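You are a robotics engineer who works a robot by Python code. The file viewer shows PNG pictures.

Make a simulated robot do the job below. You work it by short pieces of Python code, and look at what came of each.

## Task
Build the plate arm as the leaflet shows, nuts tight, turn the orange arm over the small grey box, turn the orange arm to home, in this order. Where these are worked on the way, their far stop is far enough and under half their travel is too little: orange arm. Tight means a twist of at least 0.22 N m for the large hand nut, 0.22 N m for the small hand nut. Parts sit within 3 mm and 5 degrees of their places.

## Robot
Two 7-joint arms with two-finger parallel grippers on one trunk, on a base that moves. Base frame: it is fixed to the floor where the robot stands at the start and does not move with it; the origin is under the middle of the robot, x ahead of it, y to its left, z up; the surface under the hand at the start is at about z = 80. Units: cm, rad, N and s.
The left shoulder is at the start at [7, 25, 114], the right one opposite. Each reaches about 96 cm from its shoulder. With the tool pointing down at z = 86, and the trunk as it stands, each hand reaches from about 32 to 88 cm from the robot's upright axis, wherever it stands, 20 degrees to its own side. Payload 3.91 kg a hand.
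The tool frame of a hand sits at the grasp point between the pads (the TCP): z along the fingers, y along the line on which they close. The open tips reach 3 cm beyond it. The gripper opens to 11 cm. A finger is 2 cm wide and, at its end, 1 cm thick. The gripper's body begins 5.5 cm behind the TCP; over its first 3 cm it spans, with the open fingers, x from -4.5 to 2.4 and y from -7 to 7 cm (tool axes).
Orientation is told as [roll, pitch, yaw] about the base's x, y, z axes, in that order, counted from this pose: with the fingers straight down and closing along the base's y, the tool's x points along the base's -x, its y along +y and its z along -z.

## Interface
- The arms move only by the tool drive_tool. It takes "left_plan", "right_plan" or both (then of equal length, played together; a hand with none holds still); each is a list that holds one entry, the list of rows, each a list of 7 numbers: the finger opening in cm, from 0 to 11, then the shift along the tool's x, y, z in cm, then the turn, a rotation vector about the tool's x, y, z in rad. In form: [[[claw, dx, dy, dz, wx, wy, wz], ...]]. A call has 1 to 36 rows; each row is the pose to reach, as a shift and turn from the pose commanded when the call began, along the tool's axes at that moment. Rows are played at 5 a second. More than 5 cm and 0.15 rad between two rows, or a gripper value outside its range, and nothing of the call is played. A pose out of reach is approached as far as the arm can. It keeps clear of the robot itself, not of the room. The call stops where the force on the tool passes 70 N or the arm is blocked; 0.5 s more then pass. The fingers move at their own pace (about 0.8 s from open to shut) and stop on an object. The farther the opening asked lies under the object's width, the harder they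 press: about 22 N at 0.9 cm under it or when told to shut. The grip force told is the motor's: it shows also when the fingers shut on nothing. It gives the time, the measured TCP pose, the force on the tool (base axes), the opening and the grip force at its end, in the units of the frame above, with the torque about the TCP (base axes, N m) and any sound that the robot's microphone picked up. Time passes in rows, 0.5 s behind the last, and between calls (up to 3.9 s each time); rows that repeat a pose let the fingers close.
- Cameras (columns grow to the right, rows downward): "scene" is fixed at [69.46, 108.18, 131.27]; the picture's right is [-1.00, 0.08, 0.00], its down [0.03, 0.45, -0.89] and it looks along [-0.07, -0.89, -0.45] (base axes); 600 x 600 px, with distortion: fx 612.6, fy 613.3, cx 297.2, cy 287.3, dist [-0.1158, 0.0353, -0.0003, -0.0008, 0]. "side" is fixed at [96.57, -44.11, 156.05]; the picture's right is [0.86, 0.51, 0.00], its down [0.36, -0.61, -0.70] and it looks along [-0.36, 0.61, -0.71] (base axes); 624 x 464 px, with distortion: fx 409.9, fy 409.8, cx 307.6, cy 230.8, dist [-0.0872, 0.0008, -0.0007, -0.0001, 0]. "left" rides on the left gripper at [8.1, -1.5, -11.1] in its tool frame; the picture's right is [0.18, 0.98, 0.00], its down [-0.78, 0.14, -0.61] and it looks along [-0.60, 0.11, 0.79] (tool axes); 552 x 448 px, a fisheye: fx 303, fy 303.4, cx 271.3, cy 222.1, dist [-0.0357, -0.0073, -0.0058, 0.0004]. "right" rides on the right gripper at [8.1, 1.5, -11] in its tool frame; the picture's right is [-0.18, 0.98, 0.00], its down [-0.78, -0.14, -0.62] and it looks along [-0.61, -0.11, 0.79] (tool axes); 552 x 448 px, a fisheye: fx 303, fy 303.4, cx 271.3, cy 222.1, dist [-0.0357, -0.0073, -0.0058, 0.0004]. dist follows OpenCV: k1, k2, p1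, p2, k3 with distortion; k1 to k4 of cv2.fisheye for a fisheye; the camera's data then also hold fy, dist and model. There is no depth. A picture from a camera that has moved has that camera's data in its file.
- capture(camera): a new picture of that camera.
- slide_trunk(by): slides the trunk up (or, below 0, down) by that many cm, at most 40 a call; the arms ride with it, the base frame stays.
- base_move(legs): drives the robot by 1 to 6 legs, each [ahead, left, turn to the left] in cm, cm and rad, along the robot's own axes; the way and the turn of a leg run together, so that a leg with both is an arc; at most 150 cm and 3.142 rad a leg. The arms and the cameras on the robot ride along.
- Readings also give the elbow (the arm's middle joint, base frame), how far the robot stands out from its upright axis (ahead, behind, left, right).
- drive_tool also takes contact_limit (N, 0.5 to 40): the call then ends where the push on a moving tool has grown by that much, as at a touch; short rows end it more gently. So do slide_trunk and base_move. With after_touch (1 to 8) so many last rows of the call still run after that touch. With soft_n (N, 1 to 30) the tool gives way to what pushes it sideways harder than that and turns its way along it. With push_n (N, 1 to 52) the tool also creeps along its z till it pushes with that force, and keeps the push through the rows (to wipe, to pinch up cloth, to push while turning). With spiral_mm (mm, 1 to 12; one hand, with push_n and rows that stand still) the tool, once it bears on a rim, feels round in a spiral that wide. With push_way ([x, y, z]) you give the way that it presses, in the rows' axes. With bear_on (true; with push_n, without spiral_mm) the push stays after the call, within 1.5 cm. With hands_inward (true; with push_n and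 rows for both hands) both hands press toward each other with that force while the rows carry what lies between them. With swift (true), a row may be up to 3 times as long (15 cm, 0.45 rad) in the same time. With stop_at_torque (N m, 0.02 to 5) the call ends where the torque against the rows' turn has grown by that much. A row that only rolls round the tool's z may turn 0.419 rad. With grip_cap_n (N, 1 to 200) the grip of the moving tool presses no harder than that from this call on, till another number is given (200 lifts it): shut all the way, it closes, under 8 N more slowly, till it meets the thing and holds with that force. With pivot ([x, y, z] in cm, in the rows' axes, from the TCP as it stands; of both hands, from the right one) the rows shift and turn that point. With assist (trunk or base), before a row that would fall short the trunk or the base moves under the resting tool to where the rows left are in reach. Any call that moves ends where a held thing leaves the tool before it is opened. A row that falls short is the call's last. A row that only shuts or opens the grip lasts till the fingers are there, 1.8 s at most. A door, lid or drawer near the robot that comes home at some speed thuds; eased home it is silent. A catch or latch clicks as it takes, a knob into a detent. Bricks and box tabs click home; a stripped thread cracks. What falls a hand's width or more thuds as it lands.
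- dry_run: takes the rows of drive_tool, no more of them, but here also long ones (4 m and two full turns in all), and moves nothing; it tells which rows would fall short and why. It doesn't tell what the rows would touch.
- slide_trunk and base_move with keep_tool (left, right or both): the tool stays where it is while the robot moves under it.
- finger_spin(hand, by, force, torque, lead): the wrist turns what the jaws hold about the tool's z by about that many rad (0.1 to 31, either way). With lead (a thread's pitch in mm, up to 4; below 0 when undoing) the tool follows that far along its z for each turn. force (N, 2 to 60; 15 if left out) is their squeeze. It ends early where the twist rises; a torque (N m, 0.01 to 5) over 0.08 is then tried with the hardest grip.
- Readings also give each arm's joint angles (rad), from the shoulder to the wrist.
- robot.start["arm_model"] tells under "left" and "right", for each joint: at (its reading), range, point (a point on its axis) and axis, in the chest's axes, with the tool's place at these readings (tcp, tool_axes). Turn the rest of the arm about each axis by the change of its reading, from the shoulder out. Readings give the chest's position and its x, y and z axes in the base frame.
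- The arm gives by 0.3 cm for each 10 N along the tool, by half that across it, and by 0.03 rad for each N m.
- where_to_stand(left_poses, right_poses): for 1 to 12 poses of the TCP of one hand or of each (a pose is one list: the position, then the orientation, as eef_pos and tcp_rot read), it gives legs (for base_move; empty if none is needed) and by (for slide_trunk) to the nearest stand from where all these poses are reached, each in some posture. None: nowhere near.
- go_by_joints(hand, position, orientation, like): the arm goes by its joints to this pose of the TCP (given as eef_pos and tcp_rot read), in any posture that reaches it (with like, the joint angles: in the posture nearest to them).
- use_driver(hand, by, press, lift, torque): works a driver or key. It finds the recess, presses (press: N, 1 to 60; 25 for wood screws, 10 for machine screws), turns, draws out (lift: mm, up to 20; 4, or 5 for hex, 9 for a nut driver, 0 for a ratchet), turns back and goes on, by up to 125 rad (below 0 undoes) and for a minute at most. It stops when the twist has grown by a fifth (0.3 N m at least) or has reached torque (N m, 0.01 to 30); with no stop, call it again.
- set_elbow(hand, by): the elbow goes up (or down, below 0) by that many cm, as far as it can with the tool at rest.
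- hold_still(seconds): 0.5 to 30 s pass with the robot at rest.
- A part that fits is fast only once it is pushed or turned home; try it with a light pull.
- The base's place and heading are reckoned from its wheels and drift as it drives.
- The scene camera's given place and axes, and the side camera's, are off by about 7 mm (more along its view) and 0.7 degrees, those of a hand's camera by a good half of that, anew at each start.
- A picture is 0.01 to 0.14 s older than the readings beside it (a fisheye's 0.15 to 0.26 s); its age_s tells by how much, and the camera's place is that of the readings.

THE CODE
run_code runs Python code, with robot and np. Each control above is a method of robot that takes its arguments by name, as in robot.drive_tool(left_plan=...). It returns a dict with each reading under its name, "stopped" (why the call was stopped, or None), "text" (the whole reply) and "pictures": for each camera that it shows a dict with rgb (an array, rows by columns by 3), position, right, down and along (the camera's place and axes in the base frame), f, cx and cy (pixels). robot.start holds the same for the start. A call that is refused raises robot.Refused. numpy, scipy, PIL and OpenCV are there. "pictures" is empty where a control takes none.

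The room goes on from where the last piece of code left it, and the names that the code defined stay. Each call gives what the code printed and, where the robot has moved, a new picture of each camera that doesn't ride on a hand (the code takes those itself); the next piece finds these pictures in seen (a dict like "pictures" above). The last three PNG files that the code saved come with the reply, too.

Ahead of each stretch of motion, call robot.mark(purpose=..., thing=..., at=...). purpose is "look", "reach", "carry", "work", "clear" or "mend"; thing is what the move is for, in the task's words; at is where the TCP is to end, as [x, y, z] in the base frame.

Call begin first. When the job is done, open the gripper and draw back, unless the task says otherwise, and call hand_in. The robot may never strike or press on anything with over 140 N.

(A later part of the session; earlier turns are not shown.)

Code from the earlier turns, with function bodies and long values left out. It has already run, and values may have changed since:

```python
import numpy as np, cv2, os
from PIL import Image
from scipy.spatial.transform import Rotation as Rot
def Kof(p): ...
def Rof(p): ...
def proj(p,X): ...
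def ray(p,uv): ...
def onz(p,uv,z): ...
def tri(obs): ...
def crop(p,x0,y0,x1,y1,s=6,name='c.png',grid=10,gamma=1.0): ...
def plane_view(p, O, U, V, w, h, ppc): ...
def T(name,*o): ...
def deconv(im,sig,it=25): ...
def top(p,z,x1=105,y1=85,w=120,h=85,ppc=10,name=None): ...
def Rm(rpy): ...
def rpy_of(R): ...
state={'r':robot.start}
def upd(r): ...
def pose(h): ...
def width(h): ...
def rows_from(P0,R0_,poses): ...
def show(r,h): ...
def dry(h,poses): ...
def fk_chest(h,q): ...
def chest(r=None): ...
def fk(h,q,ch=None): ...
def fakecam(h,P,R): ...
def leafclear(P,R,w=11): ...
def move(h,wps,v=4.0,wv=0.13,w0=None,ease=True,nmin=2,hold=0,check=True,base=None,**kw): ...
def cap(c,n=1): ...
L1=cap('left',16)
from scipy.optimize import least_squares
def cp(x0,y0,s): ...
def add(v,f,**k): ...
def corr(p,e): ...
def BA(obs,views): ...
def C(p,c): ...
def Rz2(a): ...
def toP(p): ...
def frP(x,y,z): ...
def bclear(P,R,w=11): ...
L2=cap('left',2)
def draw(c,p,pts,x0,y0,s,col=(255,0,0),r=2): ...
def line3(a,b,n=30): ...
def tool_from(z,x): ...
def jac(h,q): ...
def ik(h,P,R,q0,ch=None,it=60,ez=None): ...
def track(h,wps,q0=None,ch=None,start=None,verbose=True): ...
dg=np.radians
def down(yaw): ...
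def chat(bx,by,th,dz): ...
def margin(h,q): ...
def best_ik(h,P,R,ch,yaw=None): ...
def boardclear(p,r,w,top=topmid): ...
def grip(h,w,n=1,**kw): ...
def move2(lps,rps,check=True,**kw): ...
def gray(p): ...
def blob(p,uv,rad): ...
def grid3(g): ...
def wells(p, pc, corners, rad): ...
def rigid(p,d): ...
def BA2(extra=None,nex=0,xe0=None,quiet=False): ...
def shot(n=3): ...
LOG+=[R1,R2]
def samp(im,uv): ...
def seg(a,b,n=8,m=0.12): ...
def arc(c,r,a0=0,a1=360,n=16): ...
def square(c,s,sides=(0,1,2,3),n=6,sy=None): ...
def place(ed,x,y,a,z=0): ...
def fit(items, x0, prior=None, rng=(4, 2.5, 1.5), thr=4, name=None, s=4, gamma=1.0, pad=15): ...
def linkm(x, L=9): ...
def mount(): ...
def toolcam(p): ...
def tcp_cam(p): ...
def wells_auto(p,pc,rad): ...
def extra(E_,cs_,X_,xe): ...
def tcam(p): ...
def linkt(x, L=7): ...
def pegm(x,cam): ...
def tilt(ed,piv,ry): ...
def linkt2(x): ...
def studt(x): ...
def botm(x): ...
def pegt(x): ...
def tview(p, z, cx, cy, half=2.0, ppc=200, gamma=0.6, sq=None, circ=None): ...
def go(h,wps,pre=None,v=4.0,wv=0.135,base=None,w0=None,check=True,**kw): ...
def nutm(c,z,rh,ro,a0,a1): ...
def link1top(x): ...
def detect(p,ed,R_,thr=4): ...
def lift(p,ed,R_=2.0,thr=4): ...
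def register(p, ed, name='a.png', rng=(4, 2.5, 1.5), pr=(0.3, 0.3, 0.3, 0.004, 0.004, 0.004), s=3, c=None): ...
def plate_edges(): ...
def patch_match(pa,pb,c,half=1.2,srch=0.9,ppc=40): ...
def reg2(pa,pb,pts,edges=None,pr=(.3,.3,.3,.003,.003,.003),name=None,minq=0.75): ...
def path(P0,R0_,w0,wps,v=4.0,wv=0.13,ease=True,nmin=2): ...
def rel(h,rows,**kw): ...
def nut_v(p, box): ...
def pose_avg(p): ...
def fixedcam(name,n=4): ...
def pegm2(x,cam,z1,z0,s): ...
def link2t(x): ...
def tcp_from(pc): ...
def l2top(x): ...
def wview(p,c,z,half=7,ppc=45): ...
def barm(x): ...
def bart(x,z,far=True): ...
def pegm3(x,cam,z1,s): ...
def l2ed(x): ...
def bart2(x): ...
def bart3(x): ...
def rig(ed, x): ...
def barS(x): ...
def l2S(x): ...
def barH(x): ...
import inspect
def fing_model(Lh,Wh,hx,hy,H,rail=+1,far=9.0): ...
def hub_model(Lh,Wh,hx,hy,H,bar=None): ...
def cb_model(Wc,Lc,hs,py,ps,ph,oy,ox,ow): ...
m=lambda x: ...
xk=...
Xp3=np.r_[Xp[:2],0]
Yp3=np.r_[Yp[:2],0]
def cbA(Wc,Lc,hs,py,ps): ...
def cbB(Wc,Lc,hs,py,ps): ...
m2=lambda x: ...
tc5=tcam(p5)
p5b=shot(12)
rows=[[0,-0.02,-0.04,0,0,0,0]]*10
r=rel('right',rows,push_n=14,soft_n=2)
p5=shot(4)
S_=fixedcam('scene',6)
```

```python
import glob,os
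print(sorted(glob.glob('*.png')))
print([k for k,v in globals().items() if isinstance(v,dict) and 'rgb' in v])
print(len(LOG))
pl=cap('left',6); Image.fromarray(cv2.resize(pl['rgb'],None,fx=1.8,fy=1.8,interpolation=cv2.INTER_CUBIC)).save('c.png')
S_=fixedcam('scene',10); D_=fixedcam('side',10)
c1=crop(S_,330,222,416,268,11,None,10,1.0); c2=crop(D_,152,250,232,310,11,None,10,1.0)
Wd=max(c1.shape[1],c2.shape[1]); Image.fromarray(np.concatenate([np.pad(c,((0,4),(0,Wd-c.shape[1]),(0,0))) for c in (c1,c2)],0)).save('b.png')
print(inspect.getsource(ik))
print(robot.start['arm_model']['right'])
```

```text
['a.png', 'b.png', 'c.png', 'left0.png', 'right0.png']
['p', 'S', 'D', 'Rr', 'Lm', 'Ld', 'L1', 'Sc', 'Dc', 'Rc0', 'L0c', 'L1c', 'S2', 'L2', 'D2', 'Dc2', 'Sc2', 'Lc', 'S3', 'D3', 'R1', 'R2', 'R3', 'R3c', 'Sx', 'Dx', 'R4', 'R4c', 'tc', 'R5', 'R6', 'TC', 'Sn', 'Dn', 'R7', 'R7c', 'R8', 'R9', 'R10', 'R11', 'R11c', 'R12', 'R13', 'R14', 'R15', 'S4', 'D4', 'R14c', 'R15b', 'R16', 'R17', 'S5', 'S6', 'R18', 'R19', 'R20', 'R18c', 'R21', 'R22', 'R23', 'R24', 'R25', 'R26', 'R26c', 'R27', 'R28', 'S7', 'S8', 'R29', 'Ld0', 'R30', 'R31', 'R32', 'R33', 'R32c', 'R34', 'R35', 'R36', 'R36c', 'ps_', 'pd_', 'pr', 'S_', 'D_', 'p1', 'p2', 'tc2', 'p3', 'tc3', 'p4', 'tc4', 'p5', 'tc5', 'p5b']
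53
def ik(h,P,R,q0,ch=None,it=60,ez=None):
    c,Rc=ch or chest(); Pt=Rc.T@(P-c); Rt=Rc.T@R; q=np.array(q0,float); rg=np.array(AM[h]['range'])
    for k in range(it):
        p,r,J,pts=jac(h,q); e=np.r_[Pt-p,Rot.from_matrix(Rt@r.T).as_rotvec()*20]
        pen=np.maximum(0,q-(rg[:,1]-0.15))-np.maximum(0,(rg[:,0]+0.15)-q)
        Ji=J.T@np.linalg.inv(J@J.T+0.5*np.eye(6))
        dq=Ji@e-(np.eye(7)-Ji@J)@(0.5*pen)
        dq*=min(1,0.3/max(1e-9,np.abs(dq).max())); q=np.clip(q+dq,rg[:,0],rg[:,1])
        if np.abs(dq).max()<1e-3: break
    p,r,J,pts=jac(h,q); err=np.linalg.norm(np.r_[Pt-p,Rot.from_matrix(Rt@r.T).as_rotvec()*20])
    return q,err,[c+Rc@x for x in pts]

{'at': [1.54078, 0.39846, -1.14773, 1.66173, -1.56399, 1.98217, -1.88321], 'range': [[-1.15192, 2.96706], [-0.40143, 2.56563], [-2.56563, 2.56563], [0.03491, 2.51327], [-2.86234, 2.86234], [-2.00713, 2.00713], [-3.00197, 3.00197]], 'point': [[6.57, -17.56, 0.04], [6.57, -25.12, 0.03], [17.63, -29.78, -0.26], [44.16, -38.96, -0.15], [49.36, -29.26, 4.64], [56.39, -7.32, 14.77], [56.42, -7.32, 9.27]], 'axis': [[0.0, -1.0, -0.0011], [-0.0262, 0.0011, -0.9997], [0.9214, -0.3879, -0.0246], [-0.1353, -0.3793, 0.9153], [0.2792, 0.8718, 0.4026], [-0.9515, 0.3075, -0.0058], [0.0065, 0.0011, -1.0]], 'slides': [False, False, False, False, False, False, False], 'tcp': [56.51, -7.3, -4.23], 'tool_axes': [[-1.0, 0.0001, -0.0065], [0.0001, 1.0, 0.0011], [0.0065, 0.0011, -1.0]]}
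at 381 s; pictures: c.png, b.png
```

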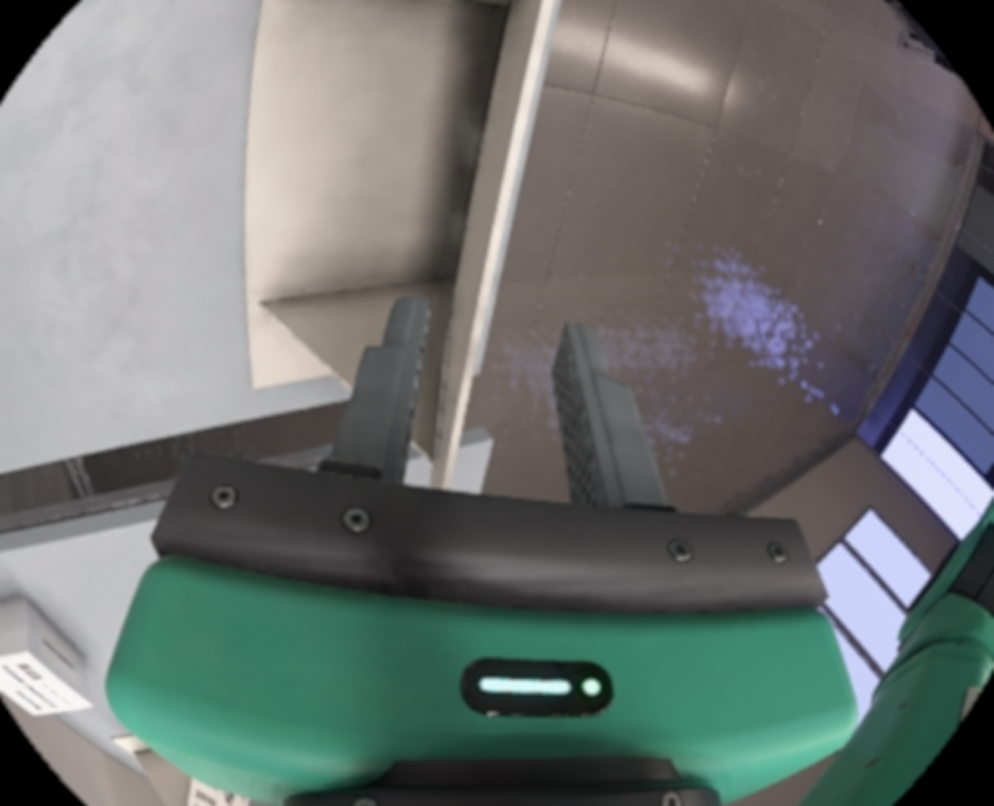

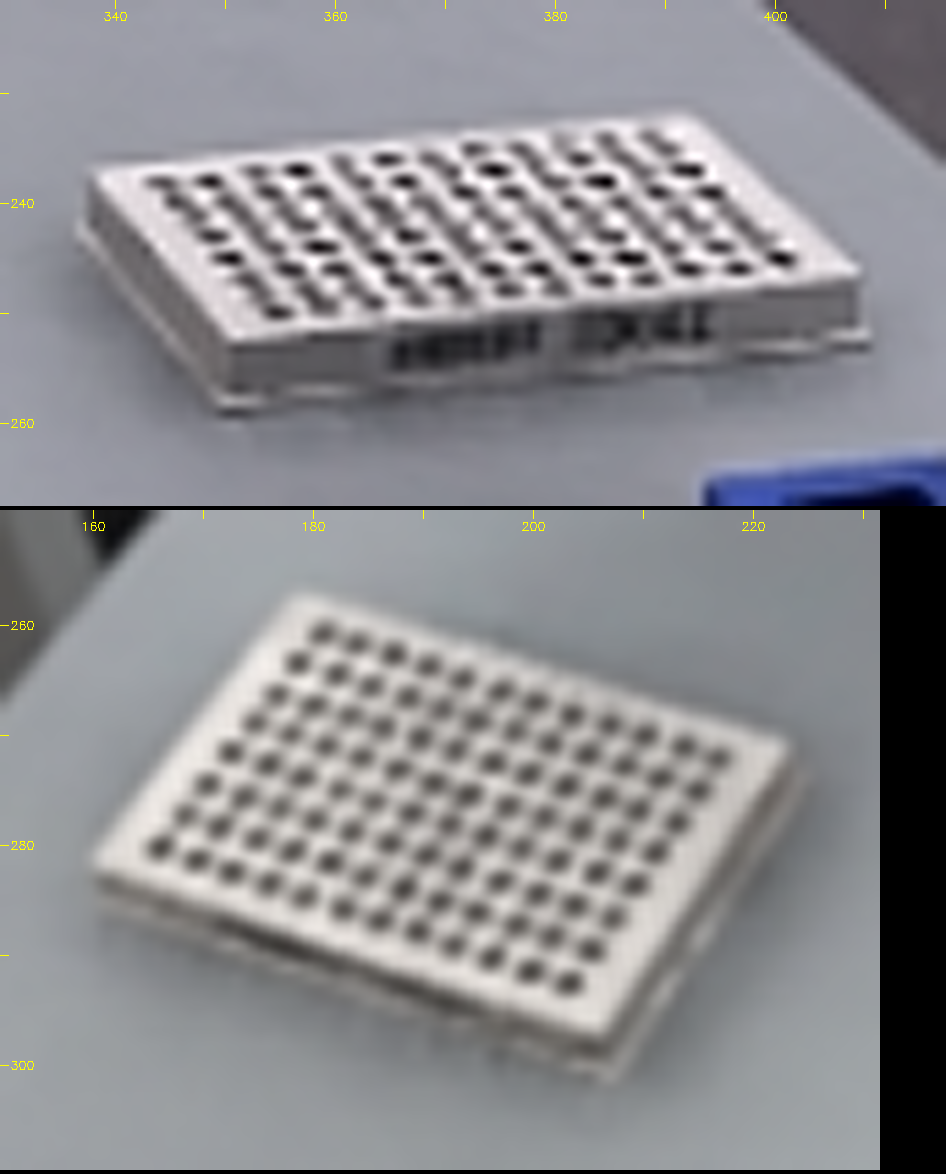

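```python
Image.fromarray(cv2.resize(L1['rgb'],None,fx=2,fy=2,interpolation=cv2.INTER_CUBIC)).save('a.png')
Image.fromarray(cv2.resize(L2['rgb'],None,fx=2,fy=2,interpolation=cv2.INTER_CUBIC)).save('b.png')
P,R=pose('right')
pc=np.array([43.25,-6.85,81.35]); yp=9.8-180
print(dry('right',[(P+[0,0,4],R,4),((55,25,105),down(yp),10),((48,-3,92),down(yp),10),(pc+[0,0,7.5],down(yp),10),(pc+[0,0,2.3],down(yp),10)]))
print(chest())
for yy in (yp,yp+180):
    print(robot.where_to_stand(right_poses=[list(pc+[0,0,2.3])+[0,0,dg(yy)],list(pc+[0,0,7.5])+[0,0,dg(yy)],list(frP(-18.7,14,105))+[0,0,dg(yy)]])['text'])
```

```text
every row is in reach
(array([  3.53,  21.35, 127.4 ]), array([[ 0.8795, -0.476 ,  0.0023],
       [ 0.476 ,  0.8795,  0.0028],
       [-0.0034, -0.0014,  1.    ]]))
legs: []
by: 0.0
legs: []
by: 0.0
at 381 s; pictures: scene, side, a.png, b.png
```

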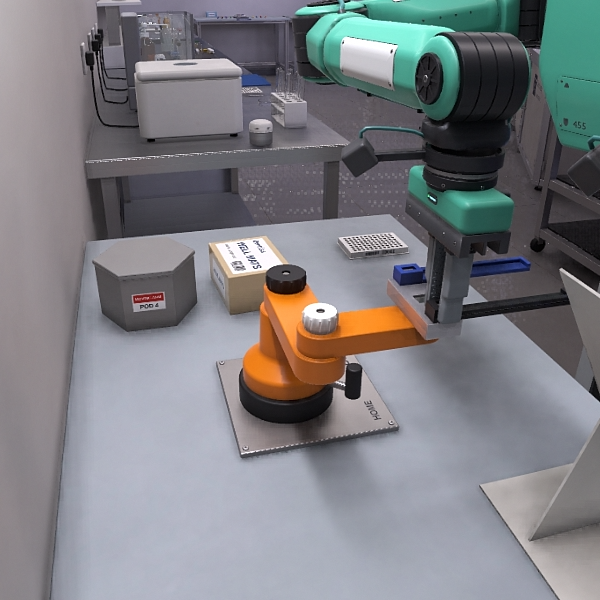

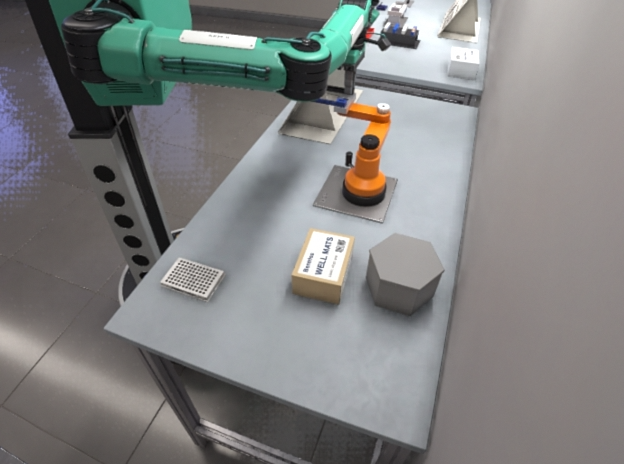

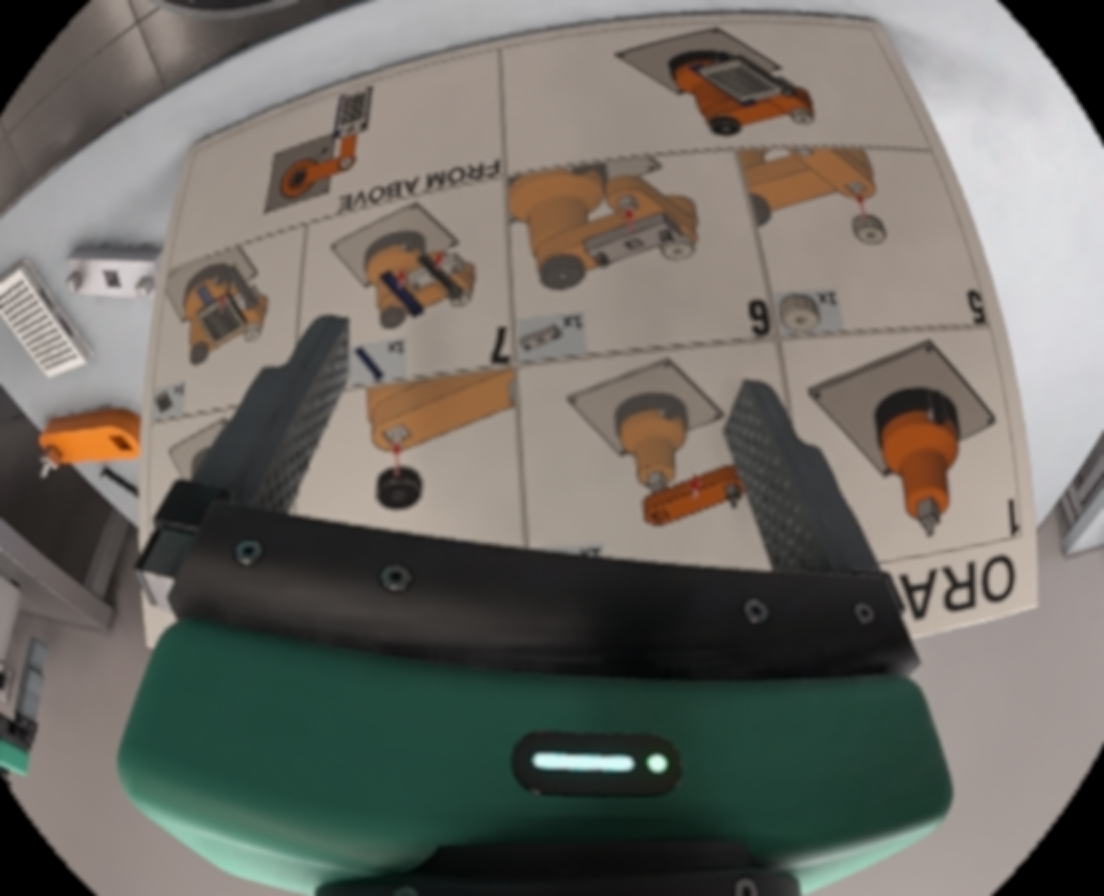

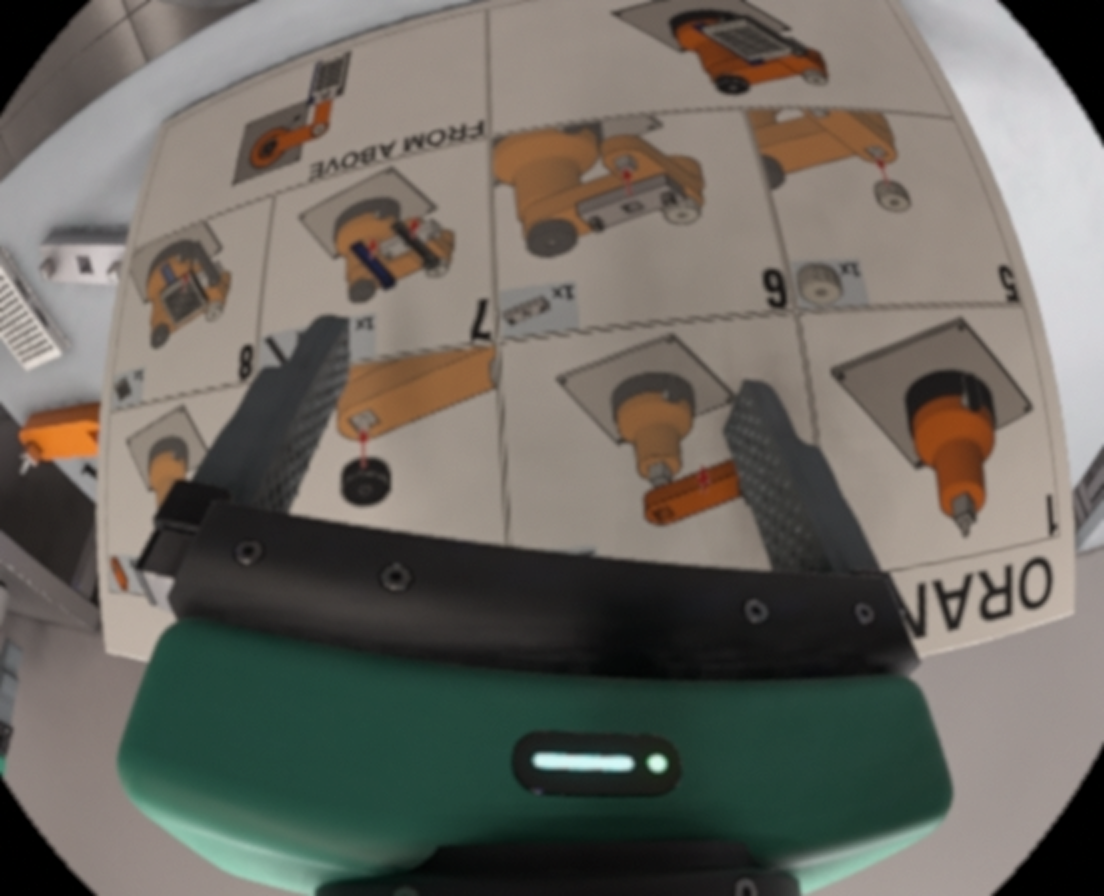

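```python
rc=robot.capture(camera='right'); print({k:v for k,v in rc.items() if k not in('pictures','text')})
p5=shot(8); tc5=tcam(p5)
Image.fromarray(tview(p5,2.9,-3.0,4.0,half=6.5,ppc=80,gamma=0.7)).save('a.png')
S_=fixedcam('scene',12); crop(S_,490,248,540,280,20,'b.png',10,0.6)
crop(S_,390,255,435,290,20,'c.png',10,0.6);
```

```text
{'stopped': None, 'taken': ''}
at 381 s; pictures: a.png, b.png, c.png
```

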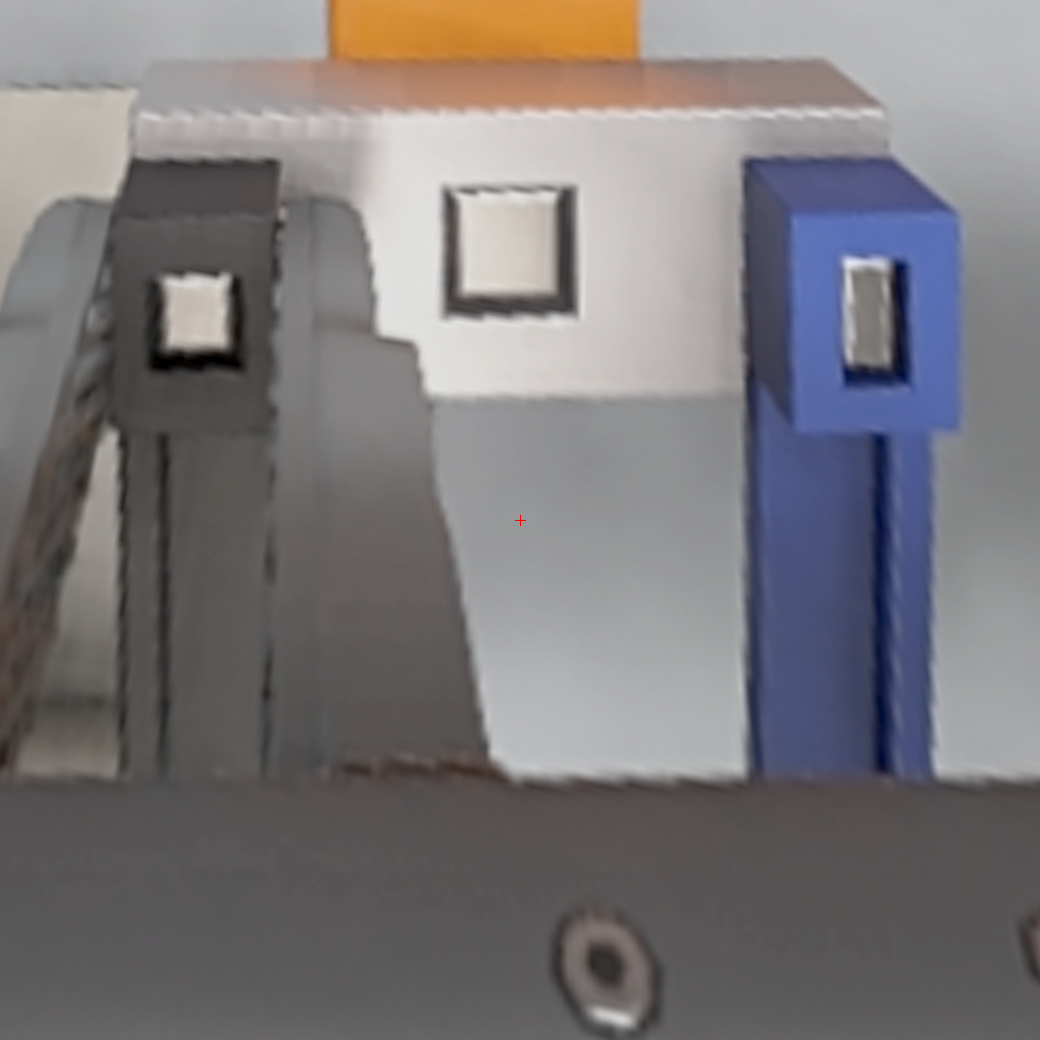

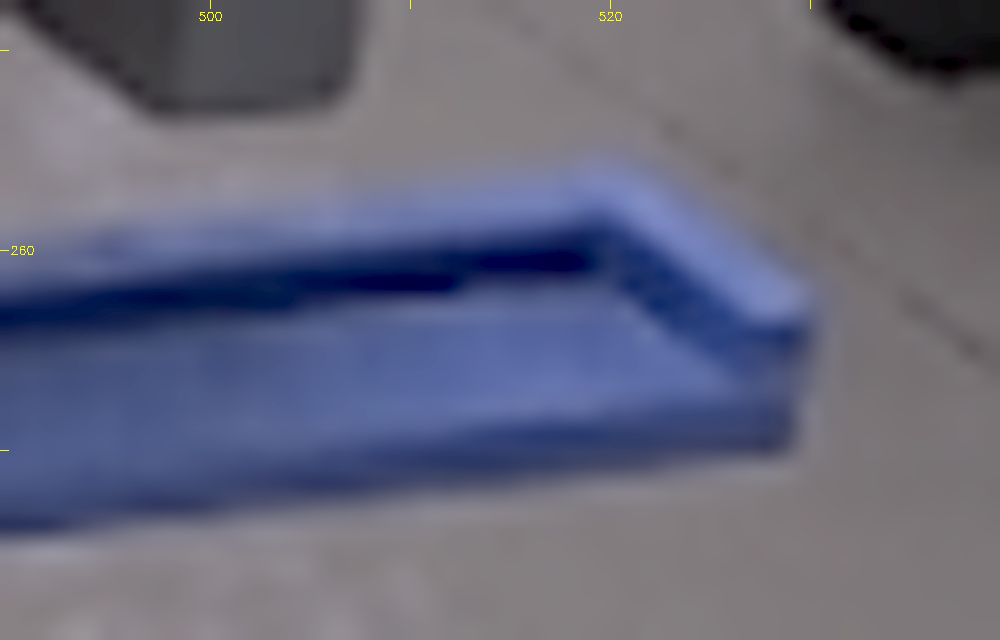

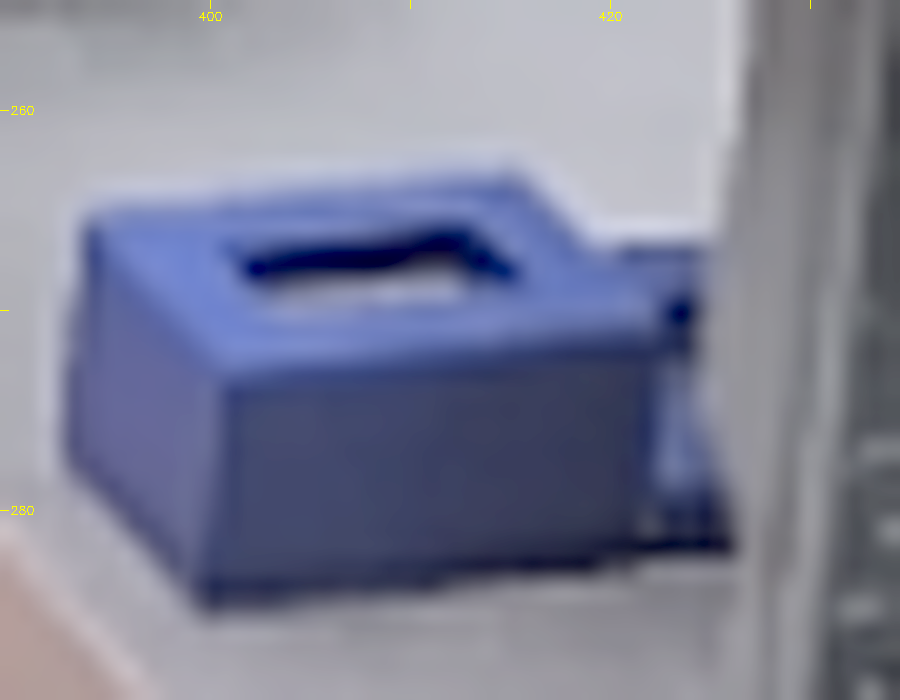

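```python
q=toP(onz(S_,[(400.6,273.6),(422.3,271.8),(415.2,263.2),(393.8,265.4)],102.3)); print(q.round(2))
q=toP(onz(S_,[(530,263),(526.8,263.6),(521.5,256.2),(519,258.7)],101.72)); print(q.round(2))
robot.mark(purpose='reach',thing='white well plate',at=[43.25,-6.85,83.6])
P,R=pose('right')
r=go('right',[(P+[0,0,3.6],R,3.6),((53,44,109),down(yp),6),((53,14,102),down(yp),10.2),((45,-5,92.5),down(yp),10.4),(pc+[0,0,7.0],down(yp),10.4)],pre=[3.3,3.3],v=4.2)
p1=shot(4); Image.fromarray(cv2.resize(p1['rgb'],None,fx=1.8,fy=1.8,interpolation=cv2.INTER_CUBIC)).save('c.png')
Pm,Rm_=pose_avg(p1); print(Pm, rpy_of(Rm_)); ek=Rm_.T@(pc-Pm); print('expected in tool',ek)
Image.fromarray(tview(p1,ek[2],ek[0],ek[1],half=8,ppc=60,gamma=1.0)).save('b.png')
```

```text
[[ -9.6   11.22 102.3 ]
 [-12.02  11.37 102.3 ]
 [-12.2    9.19 102.3 ]
 [ -9.7    9.16 102.3 ]]
[[-25.56  11.1  101.72]
 [-25.1   11.15 101.72]
 [-25.68   9.2  101.72]
 [-24.99   9.75 101.72]]
t 388.4 stopped None
  eef_pos [43.08, -6.73, 87.76];  tcp_rot [0.005, -0.002, -2.974];  wrist_force [-0.8, 0.2, -0.4];  wrist_torque [-0.02, -0.01, -0.01];  width 10.28;  gripper_force 0.0;  joint angles [1.009, 1.752, -1.932, 2.416, -2.288, 0.935, 1.218];  elbow [35.8, -34.72, 130.16];
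[43.02054399 -6.80445944 87.79793877] [ 5.30154837e-03 -1.85909446e-03 -2.97289914e+00]
expected in tool [0.2305398  0.04923566 6.44787296]
at 388 s; pictures: scene, side, c.png, b.png
```

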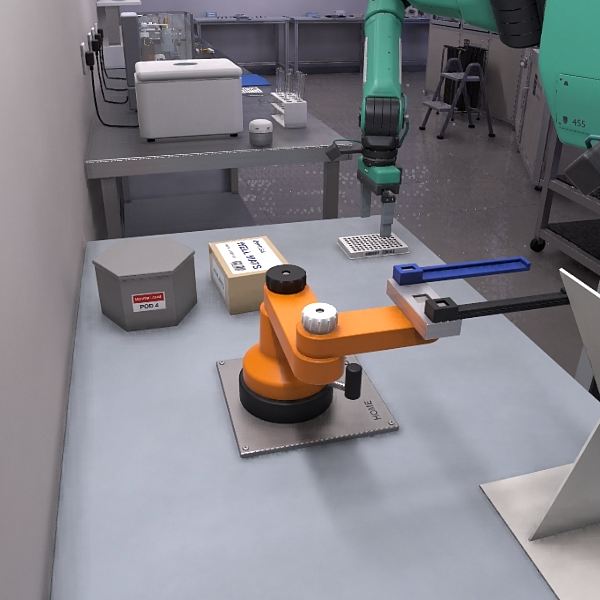

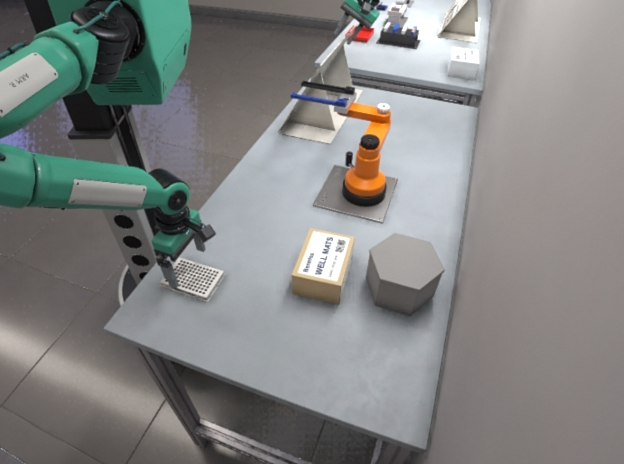

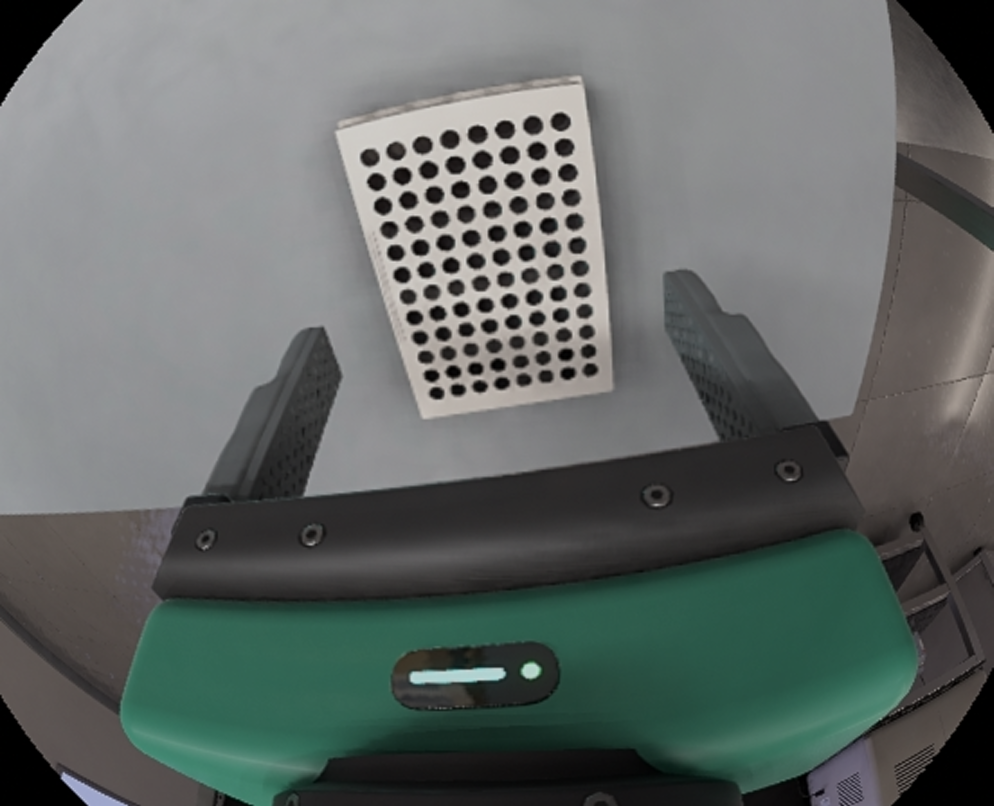

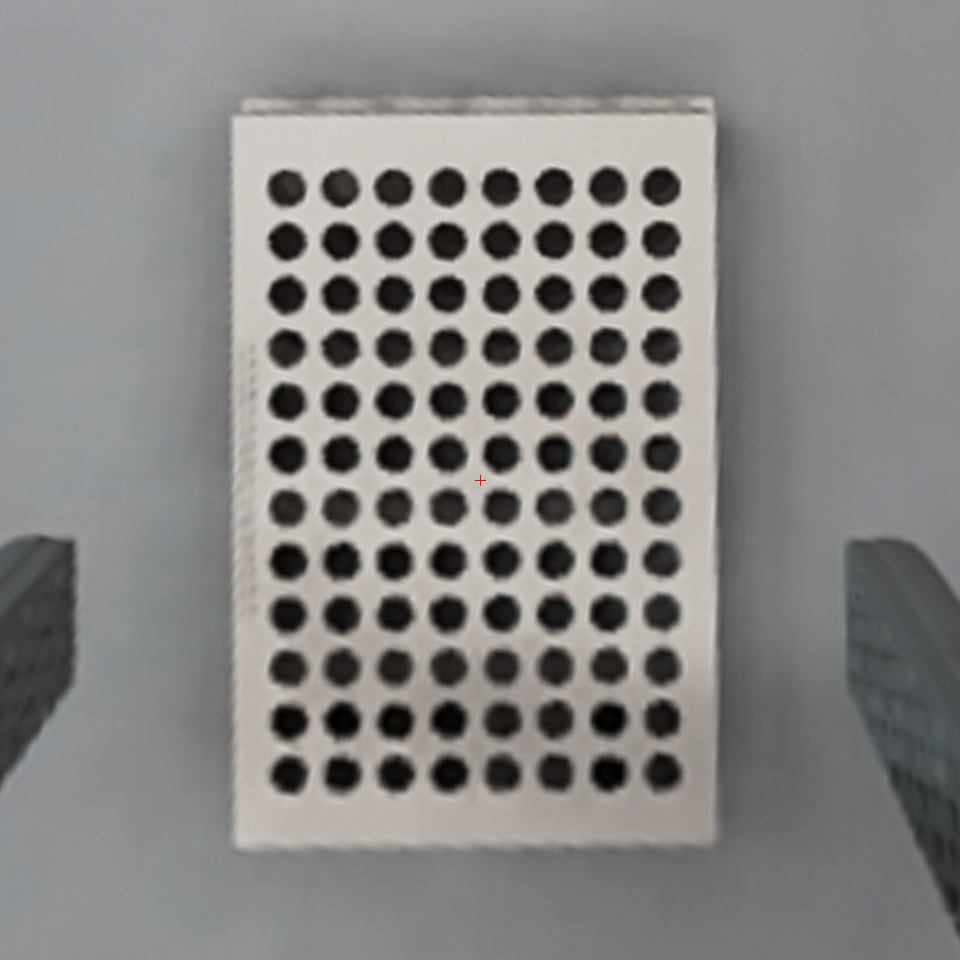

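```python
def plate_fit(p,x0,rows=range(12),verbose=True):
    tc=tcam(p); g=np.array([[(5.5-i)*0.9,(j-3.5)*0.9,0] for i in rows for j in range(8)])
    x=np.array(x0,float)
    for it in range(3):
        M=(Rot.from_euler('z',x[3])*Rot.from_rotvec([x[4],x[5],0])).as_matrix()
        obs=[];keep=[]
        for k,c0 in enumerate(g):
            o=M@(c0+[0.45,-0.45,0])+x[:3]
            v=plane_view(tc,o,M@[0,1,0],M@[-1,0,0],0.9,0.9,40).astype(float).mean(2)
            hi,lo=np.percentile(v,85),np.percentile(v,10)
            if hi-lo<25: continue
            wt=np.clip((0.5*(hi+lo)+0.2*(hi-lo)-v)/(0.4*(hi-lo)),0,1); yy,xx=np.mgrid[:v.shape[0],:v.shape[1]]
            wt*=((yy-18)**2+(xx-18)**2<18**2)
            cy_,cx_=(wt*yy).sum()/wt.sum()/40,(wt*xx).sum()/wt.sum()/40
            obs.append(proj(tc,o+M@[-cy_,cx_,0])[0]); keep.append(k)
        obs=np.array(obs)
        def res(x):
            M=(Rot.from_euler('z',x[3])*Rot.from_rotvec([x[4],x[5],0])).as_matrix()
            return (proj(tc,g[keep]@M.T+x[:3])-obs).ravel()
        so=least_squares(res,x,loss='cauchy',f_scale=0.3); x=so.x
    if verbose: print('plate',x.round(3),'n',len(keep),'rms px',np.sqrt(np.mean(so.fun**2)).round(2))
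    return x
xp=plate_fit(p1,[0.23,-0.04,6.45,0,0,0])
p1b=shot(4); xp=plate_fit(p1b,xp)
tcb=tcam(p1b)
xo=fit([(tcb,lambda x: rig(square((0,0,0),x[0],(0,1,2,3),8,x[1])+[seg((x[2]/2,-3.8,1.44),(x[2]/2,3.8,1.44),8)],xp))],[12.35,8.15,12.78],[.3,.3,.3],rng=(2,1.5),name='a.png',s=5)
print(state['r']['text'])
```

```text
plate [ 1.330e-01 -5.800e-02  6.658e+00 -3.000e-03  5.000e-03  3.000e-03] n 96 rms px 0.06
plate [ 1.330e-01 -5.800e-02  6.658e+00 -3.000e-03  5.000e-03  3.000e-03] n 96 rms px 0.06
fit [12.353  8.158 12.682] med px 0.11 n ['40/40']
time: 388.4
left_eef_pos: [38.36, 80.02, 109.97]
left_tcp_rot: [0.522, 0.0, 1.744]
left_wrist_force: [0.3, 0.0, -0.2]
left_wrist_torque: [-0.03, -0.02, -0.01]
left_width: 3.99
left_gripper_force: 0.0
left_joint angles: [1.665, 0.789, -1.749, 1.419, 1.812, -1.967, 1.894]
left_elbow: [10.32, 84.12, 130.51]
right_eef_pos: [43.08, -6.73, 87.76]
right_tcp_rot: [0.005, -0.002, -2.974]
right_wrist_force: [-0.8, 0.2, -0.4]
right_wrist_torque: [-0.02, -0.01, -0.01]
right_width: 10.28
right_gripper_force: 0.0
right_joint angles: [1.009, 1.752, -1.932, 2.416, -2.288, 0.935, 1.218]
right_elbow: [35.8, -34.72, 130.16]
right joints allow a turn about the tool's z of: [1.92, -4.189]
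trunk travel left (down, up): [-71.0, 23.0]
robot x, y, heading: [3.34, 20.73, 0.494]
stands out: [74.6, 29.0, 59.7, 72.3]
chest position: [3.68, 21.06, 127.74]
chest axes: [[0.8794, 0.476, -0.0027], [-0.476, 0.8794, 0.0005], [0.0026, 0.0009, 1.0]]
at 388 s; pictures: a.png
```

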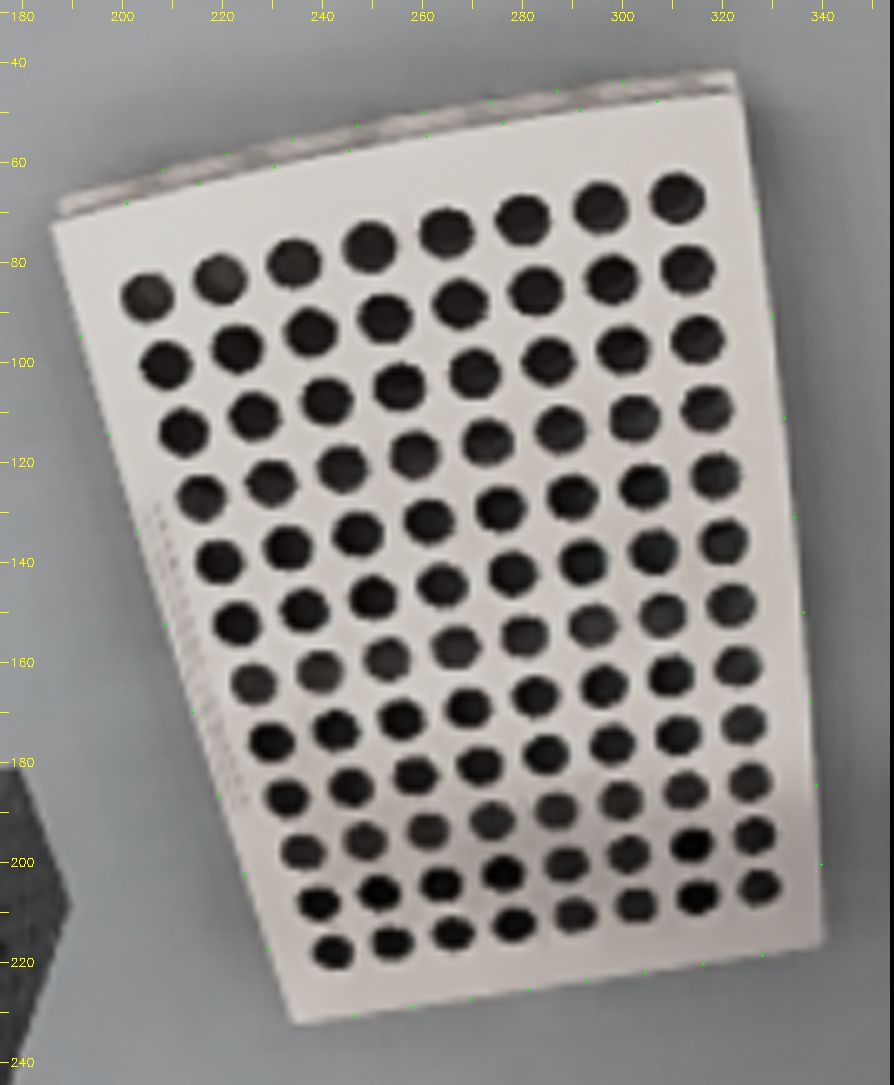

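```python
d=np.array([0.12,-0.05,4.41,0.004,0.003,-0.003])
rows=[[w]+list(d*np.array([min(1,s*1.6)]*2+[s]+[min(1,s*1.6)]*3)) for s,w in zip([0.2,0.45,0.7,0.88,0.97,1.0],[10.3,10.0,9.7,9.4,9.2,9.2])]
r=rel('right',rows,contact_limit=8)
p2=shot(2); xq=plate_fit(p2,[0,0,2.25,0,0,0],rows=range(10))
if r['stopped'] is None and abs(xq[2]-2.25)<0.17:
    r=grip('right',6.5)
    p2=shot(4); xq=plate_fit(p2,xq,rows=range(10))
Image.fromarray(cv2.resize(p2['rgb'],None,fx=1.8,fy=1.8,interpolation=cv2.INTER_CUBIC)).save('c.png')
```

```text
t 391.0 stopped None
  eef_pos [43.08, -6.75, 83.5];  tcp_rot [-0.002, -0.002, -2.967];  wrist_force [-0.3, 0.6, -0.1];  wrist_torque [0.03, -0.03, 0.0];  width 9.17;  gripper_force 0.0;  joint angles [0.958, 1.653, -1.99, 2.323, -2.391, 0.852, 1.304];  elbow [39.09, -33.73, 127.9];
plate [ 7.80e-02  9.00e-03  2.17e+00  5.00e-03 -1.00e-03  3.00e-03] n 80 rms px 0.06
t 391.6 stopped None
  eef_pos [43.09, -6.74, 83.52];  tcp_rot [-0.002, -0.002, -2.967];  wrist_force [-0.4, -0.8, 0.0];  wrist_torque [0.01, 0.02, -0.03];  width 8.02;  gripper_force 21.6;  joint angles [0.958, 1.653, -1.988, 2.323, -2.388, 0.852, 1.302];  elbow [38.76, -33.59, 127.6];
plate [ 7.300e-02 -7.000e-03  2.178e+00  4.000e-03 -1.000e-03  5.000e-03] n 80 rms px 0.07
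at 392 s; pictures: scene, side, c.png
```

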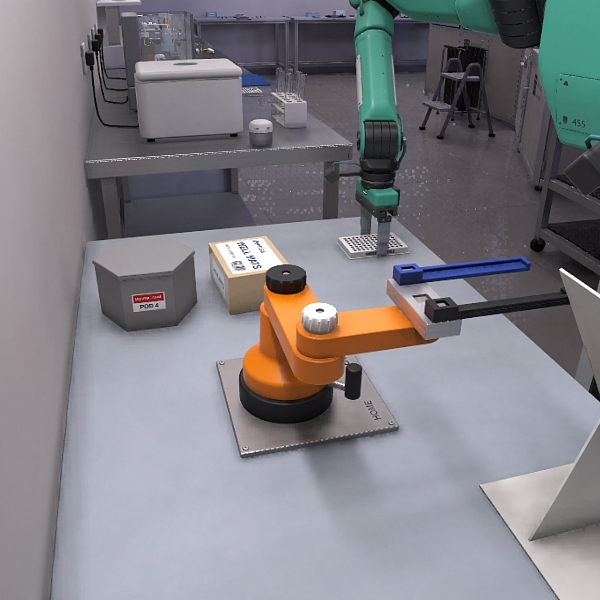

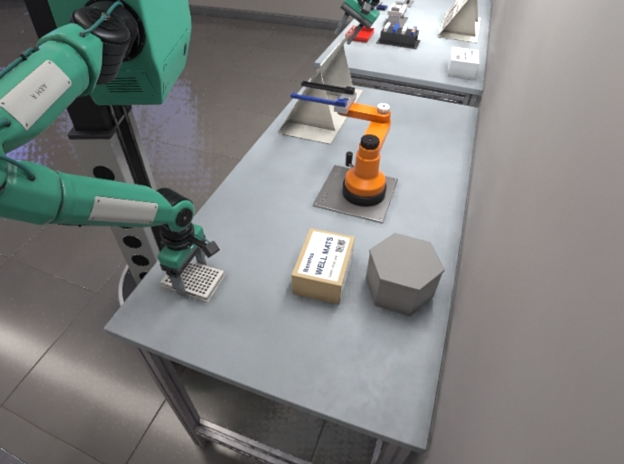

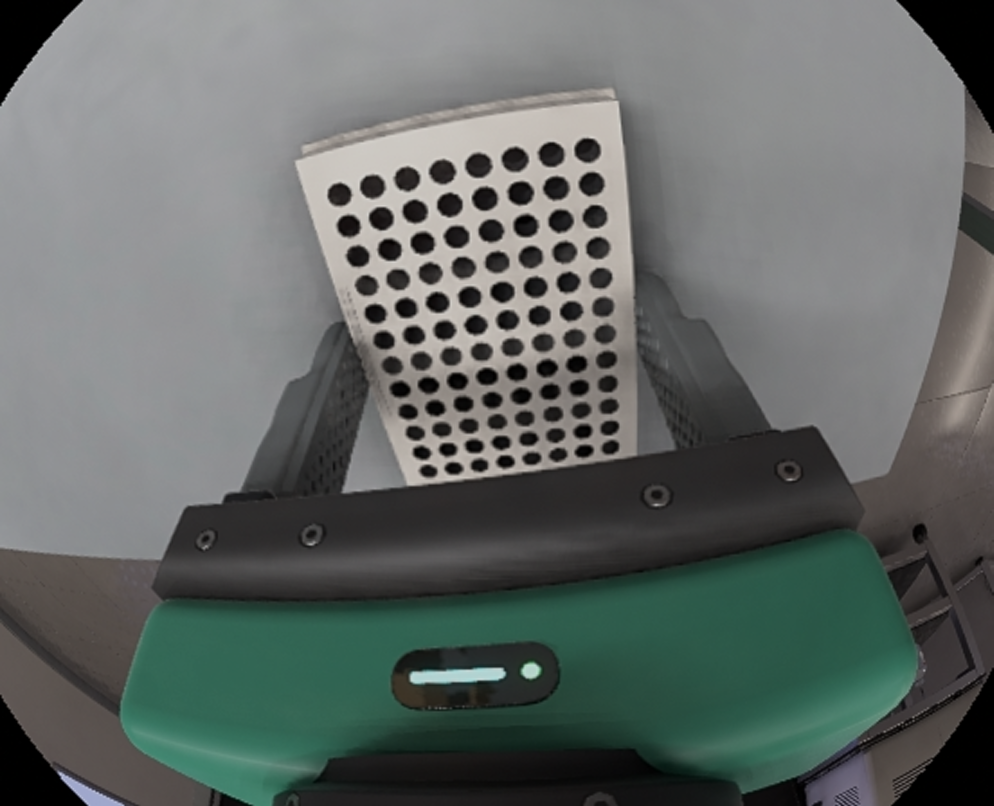

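```python
hm=(np.array([52.03,49.9,0])+np.array([50.75,57.72,0]))/2+0.095*Xp3
ax=down(-170.8)[:,0]
tp=hm-(7.74+0.073)*ax+[0,0,106.5]; print(tp,toP(tp))
robot.mark(purpose='carry',thing='white well plate',at=[float(tp[0]),float(tp[1]),104.9])
P,R=pose('right')
r=move('right',[(P+[0.5,0,3.5],R,6.5),((48,-1,93),down(-170.3),6.5),((51.5,18,104.5),down(-170.8),6.5),(tp-13*Yp3+0.6*Xp3+[0,0,2.0],down(-170.8),6.5),(tp-1.2*Yp3+[0,0,0.9],down(-170.8),6.5),(tp,down(-170.8),6.5)],v=3.4,wv=0.12,w0=6.5)
p3=shot(4); Image.fromarray(cv2.resize(p3['rgb'],None,fx=1.8,fy=1.8,interpolation=cv2.INTER_CUBIC)).save('c.png')
xq=plate_fit(p3,xq,rows=range(10)); tc3=tcam(p3); Pm,Rm_=pose_avg(p3); print(Pm, rpy_of(Rm_))
Image.fromarray(tview(p3,Pm[2]-102.3,4.5,0,half=6.5,ppc=80,gamma=0.8)).save('b.png')
```

```text
[ 43.77115412  52.57680832 106.5       ] [[-18.68881954  14.05997106 106.5       ]]
t 397.4 stopped None
  eef_pos [43.86, 52.46, 106.39];  tcp_rot [-0.001, 0.006, -2.987];  wrist_force [0.4, -0.4, -1.0];  wrist_torque [0.01, 0.03, 0.01];  width 8.02;  gripper_force 22.1;  joint angles [1.475, 0.143, -1.506, 1.684, -1.67, 1.628, 1.876];  elbow [58.28, 17.8, 123.27];
plate [ 8.100e-02 -5.000e-03  2.178e+00  4.000e-03 -1.000e-03  5.000e-03] n 80 rms px 0.08
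[ 43.84157756  52.45713715 106.49709176] [-1.38279744e-03  4.14251146e-03 -2.98645666e+00]
at 397 s; pictures: scene, side, c.png, b.png
```

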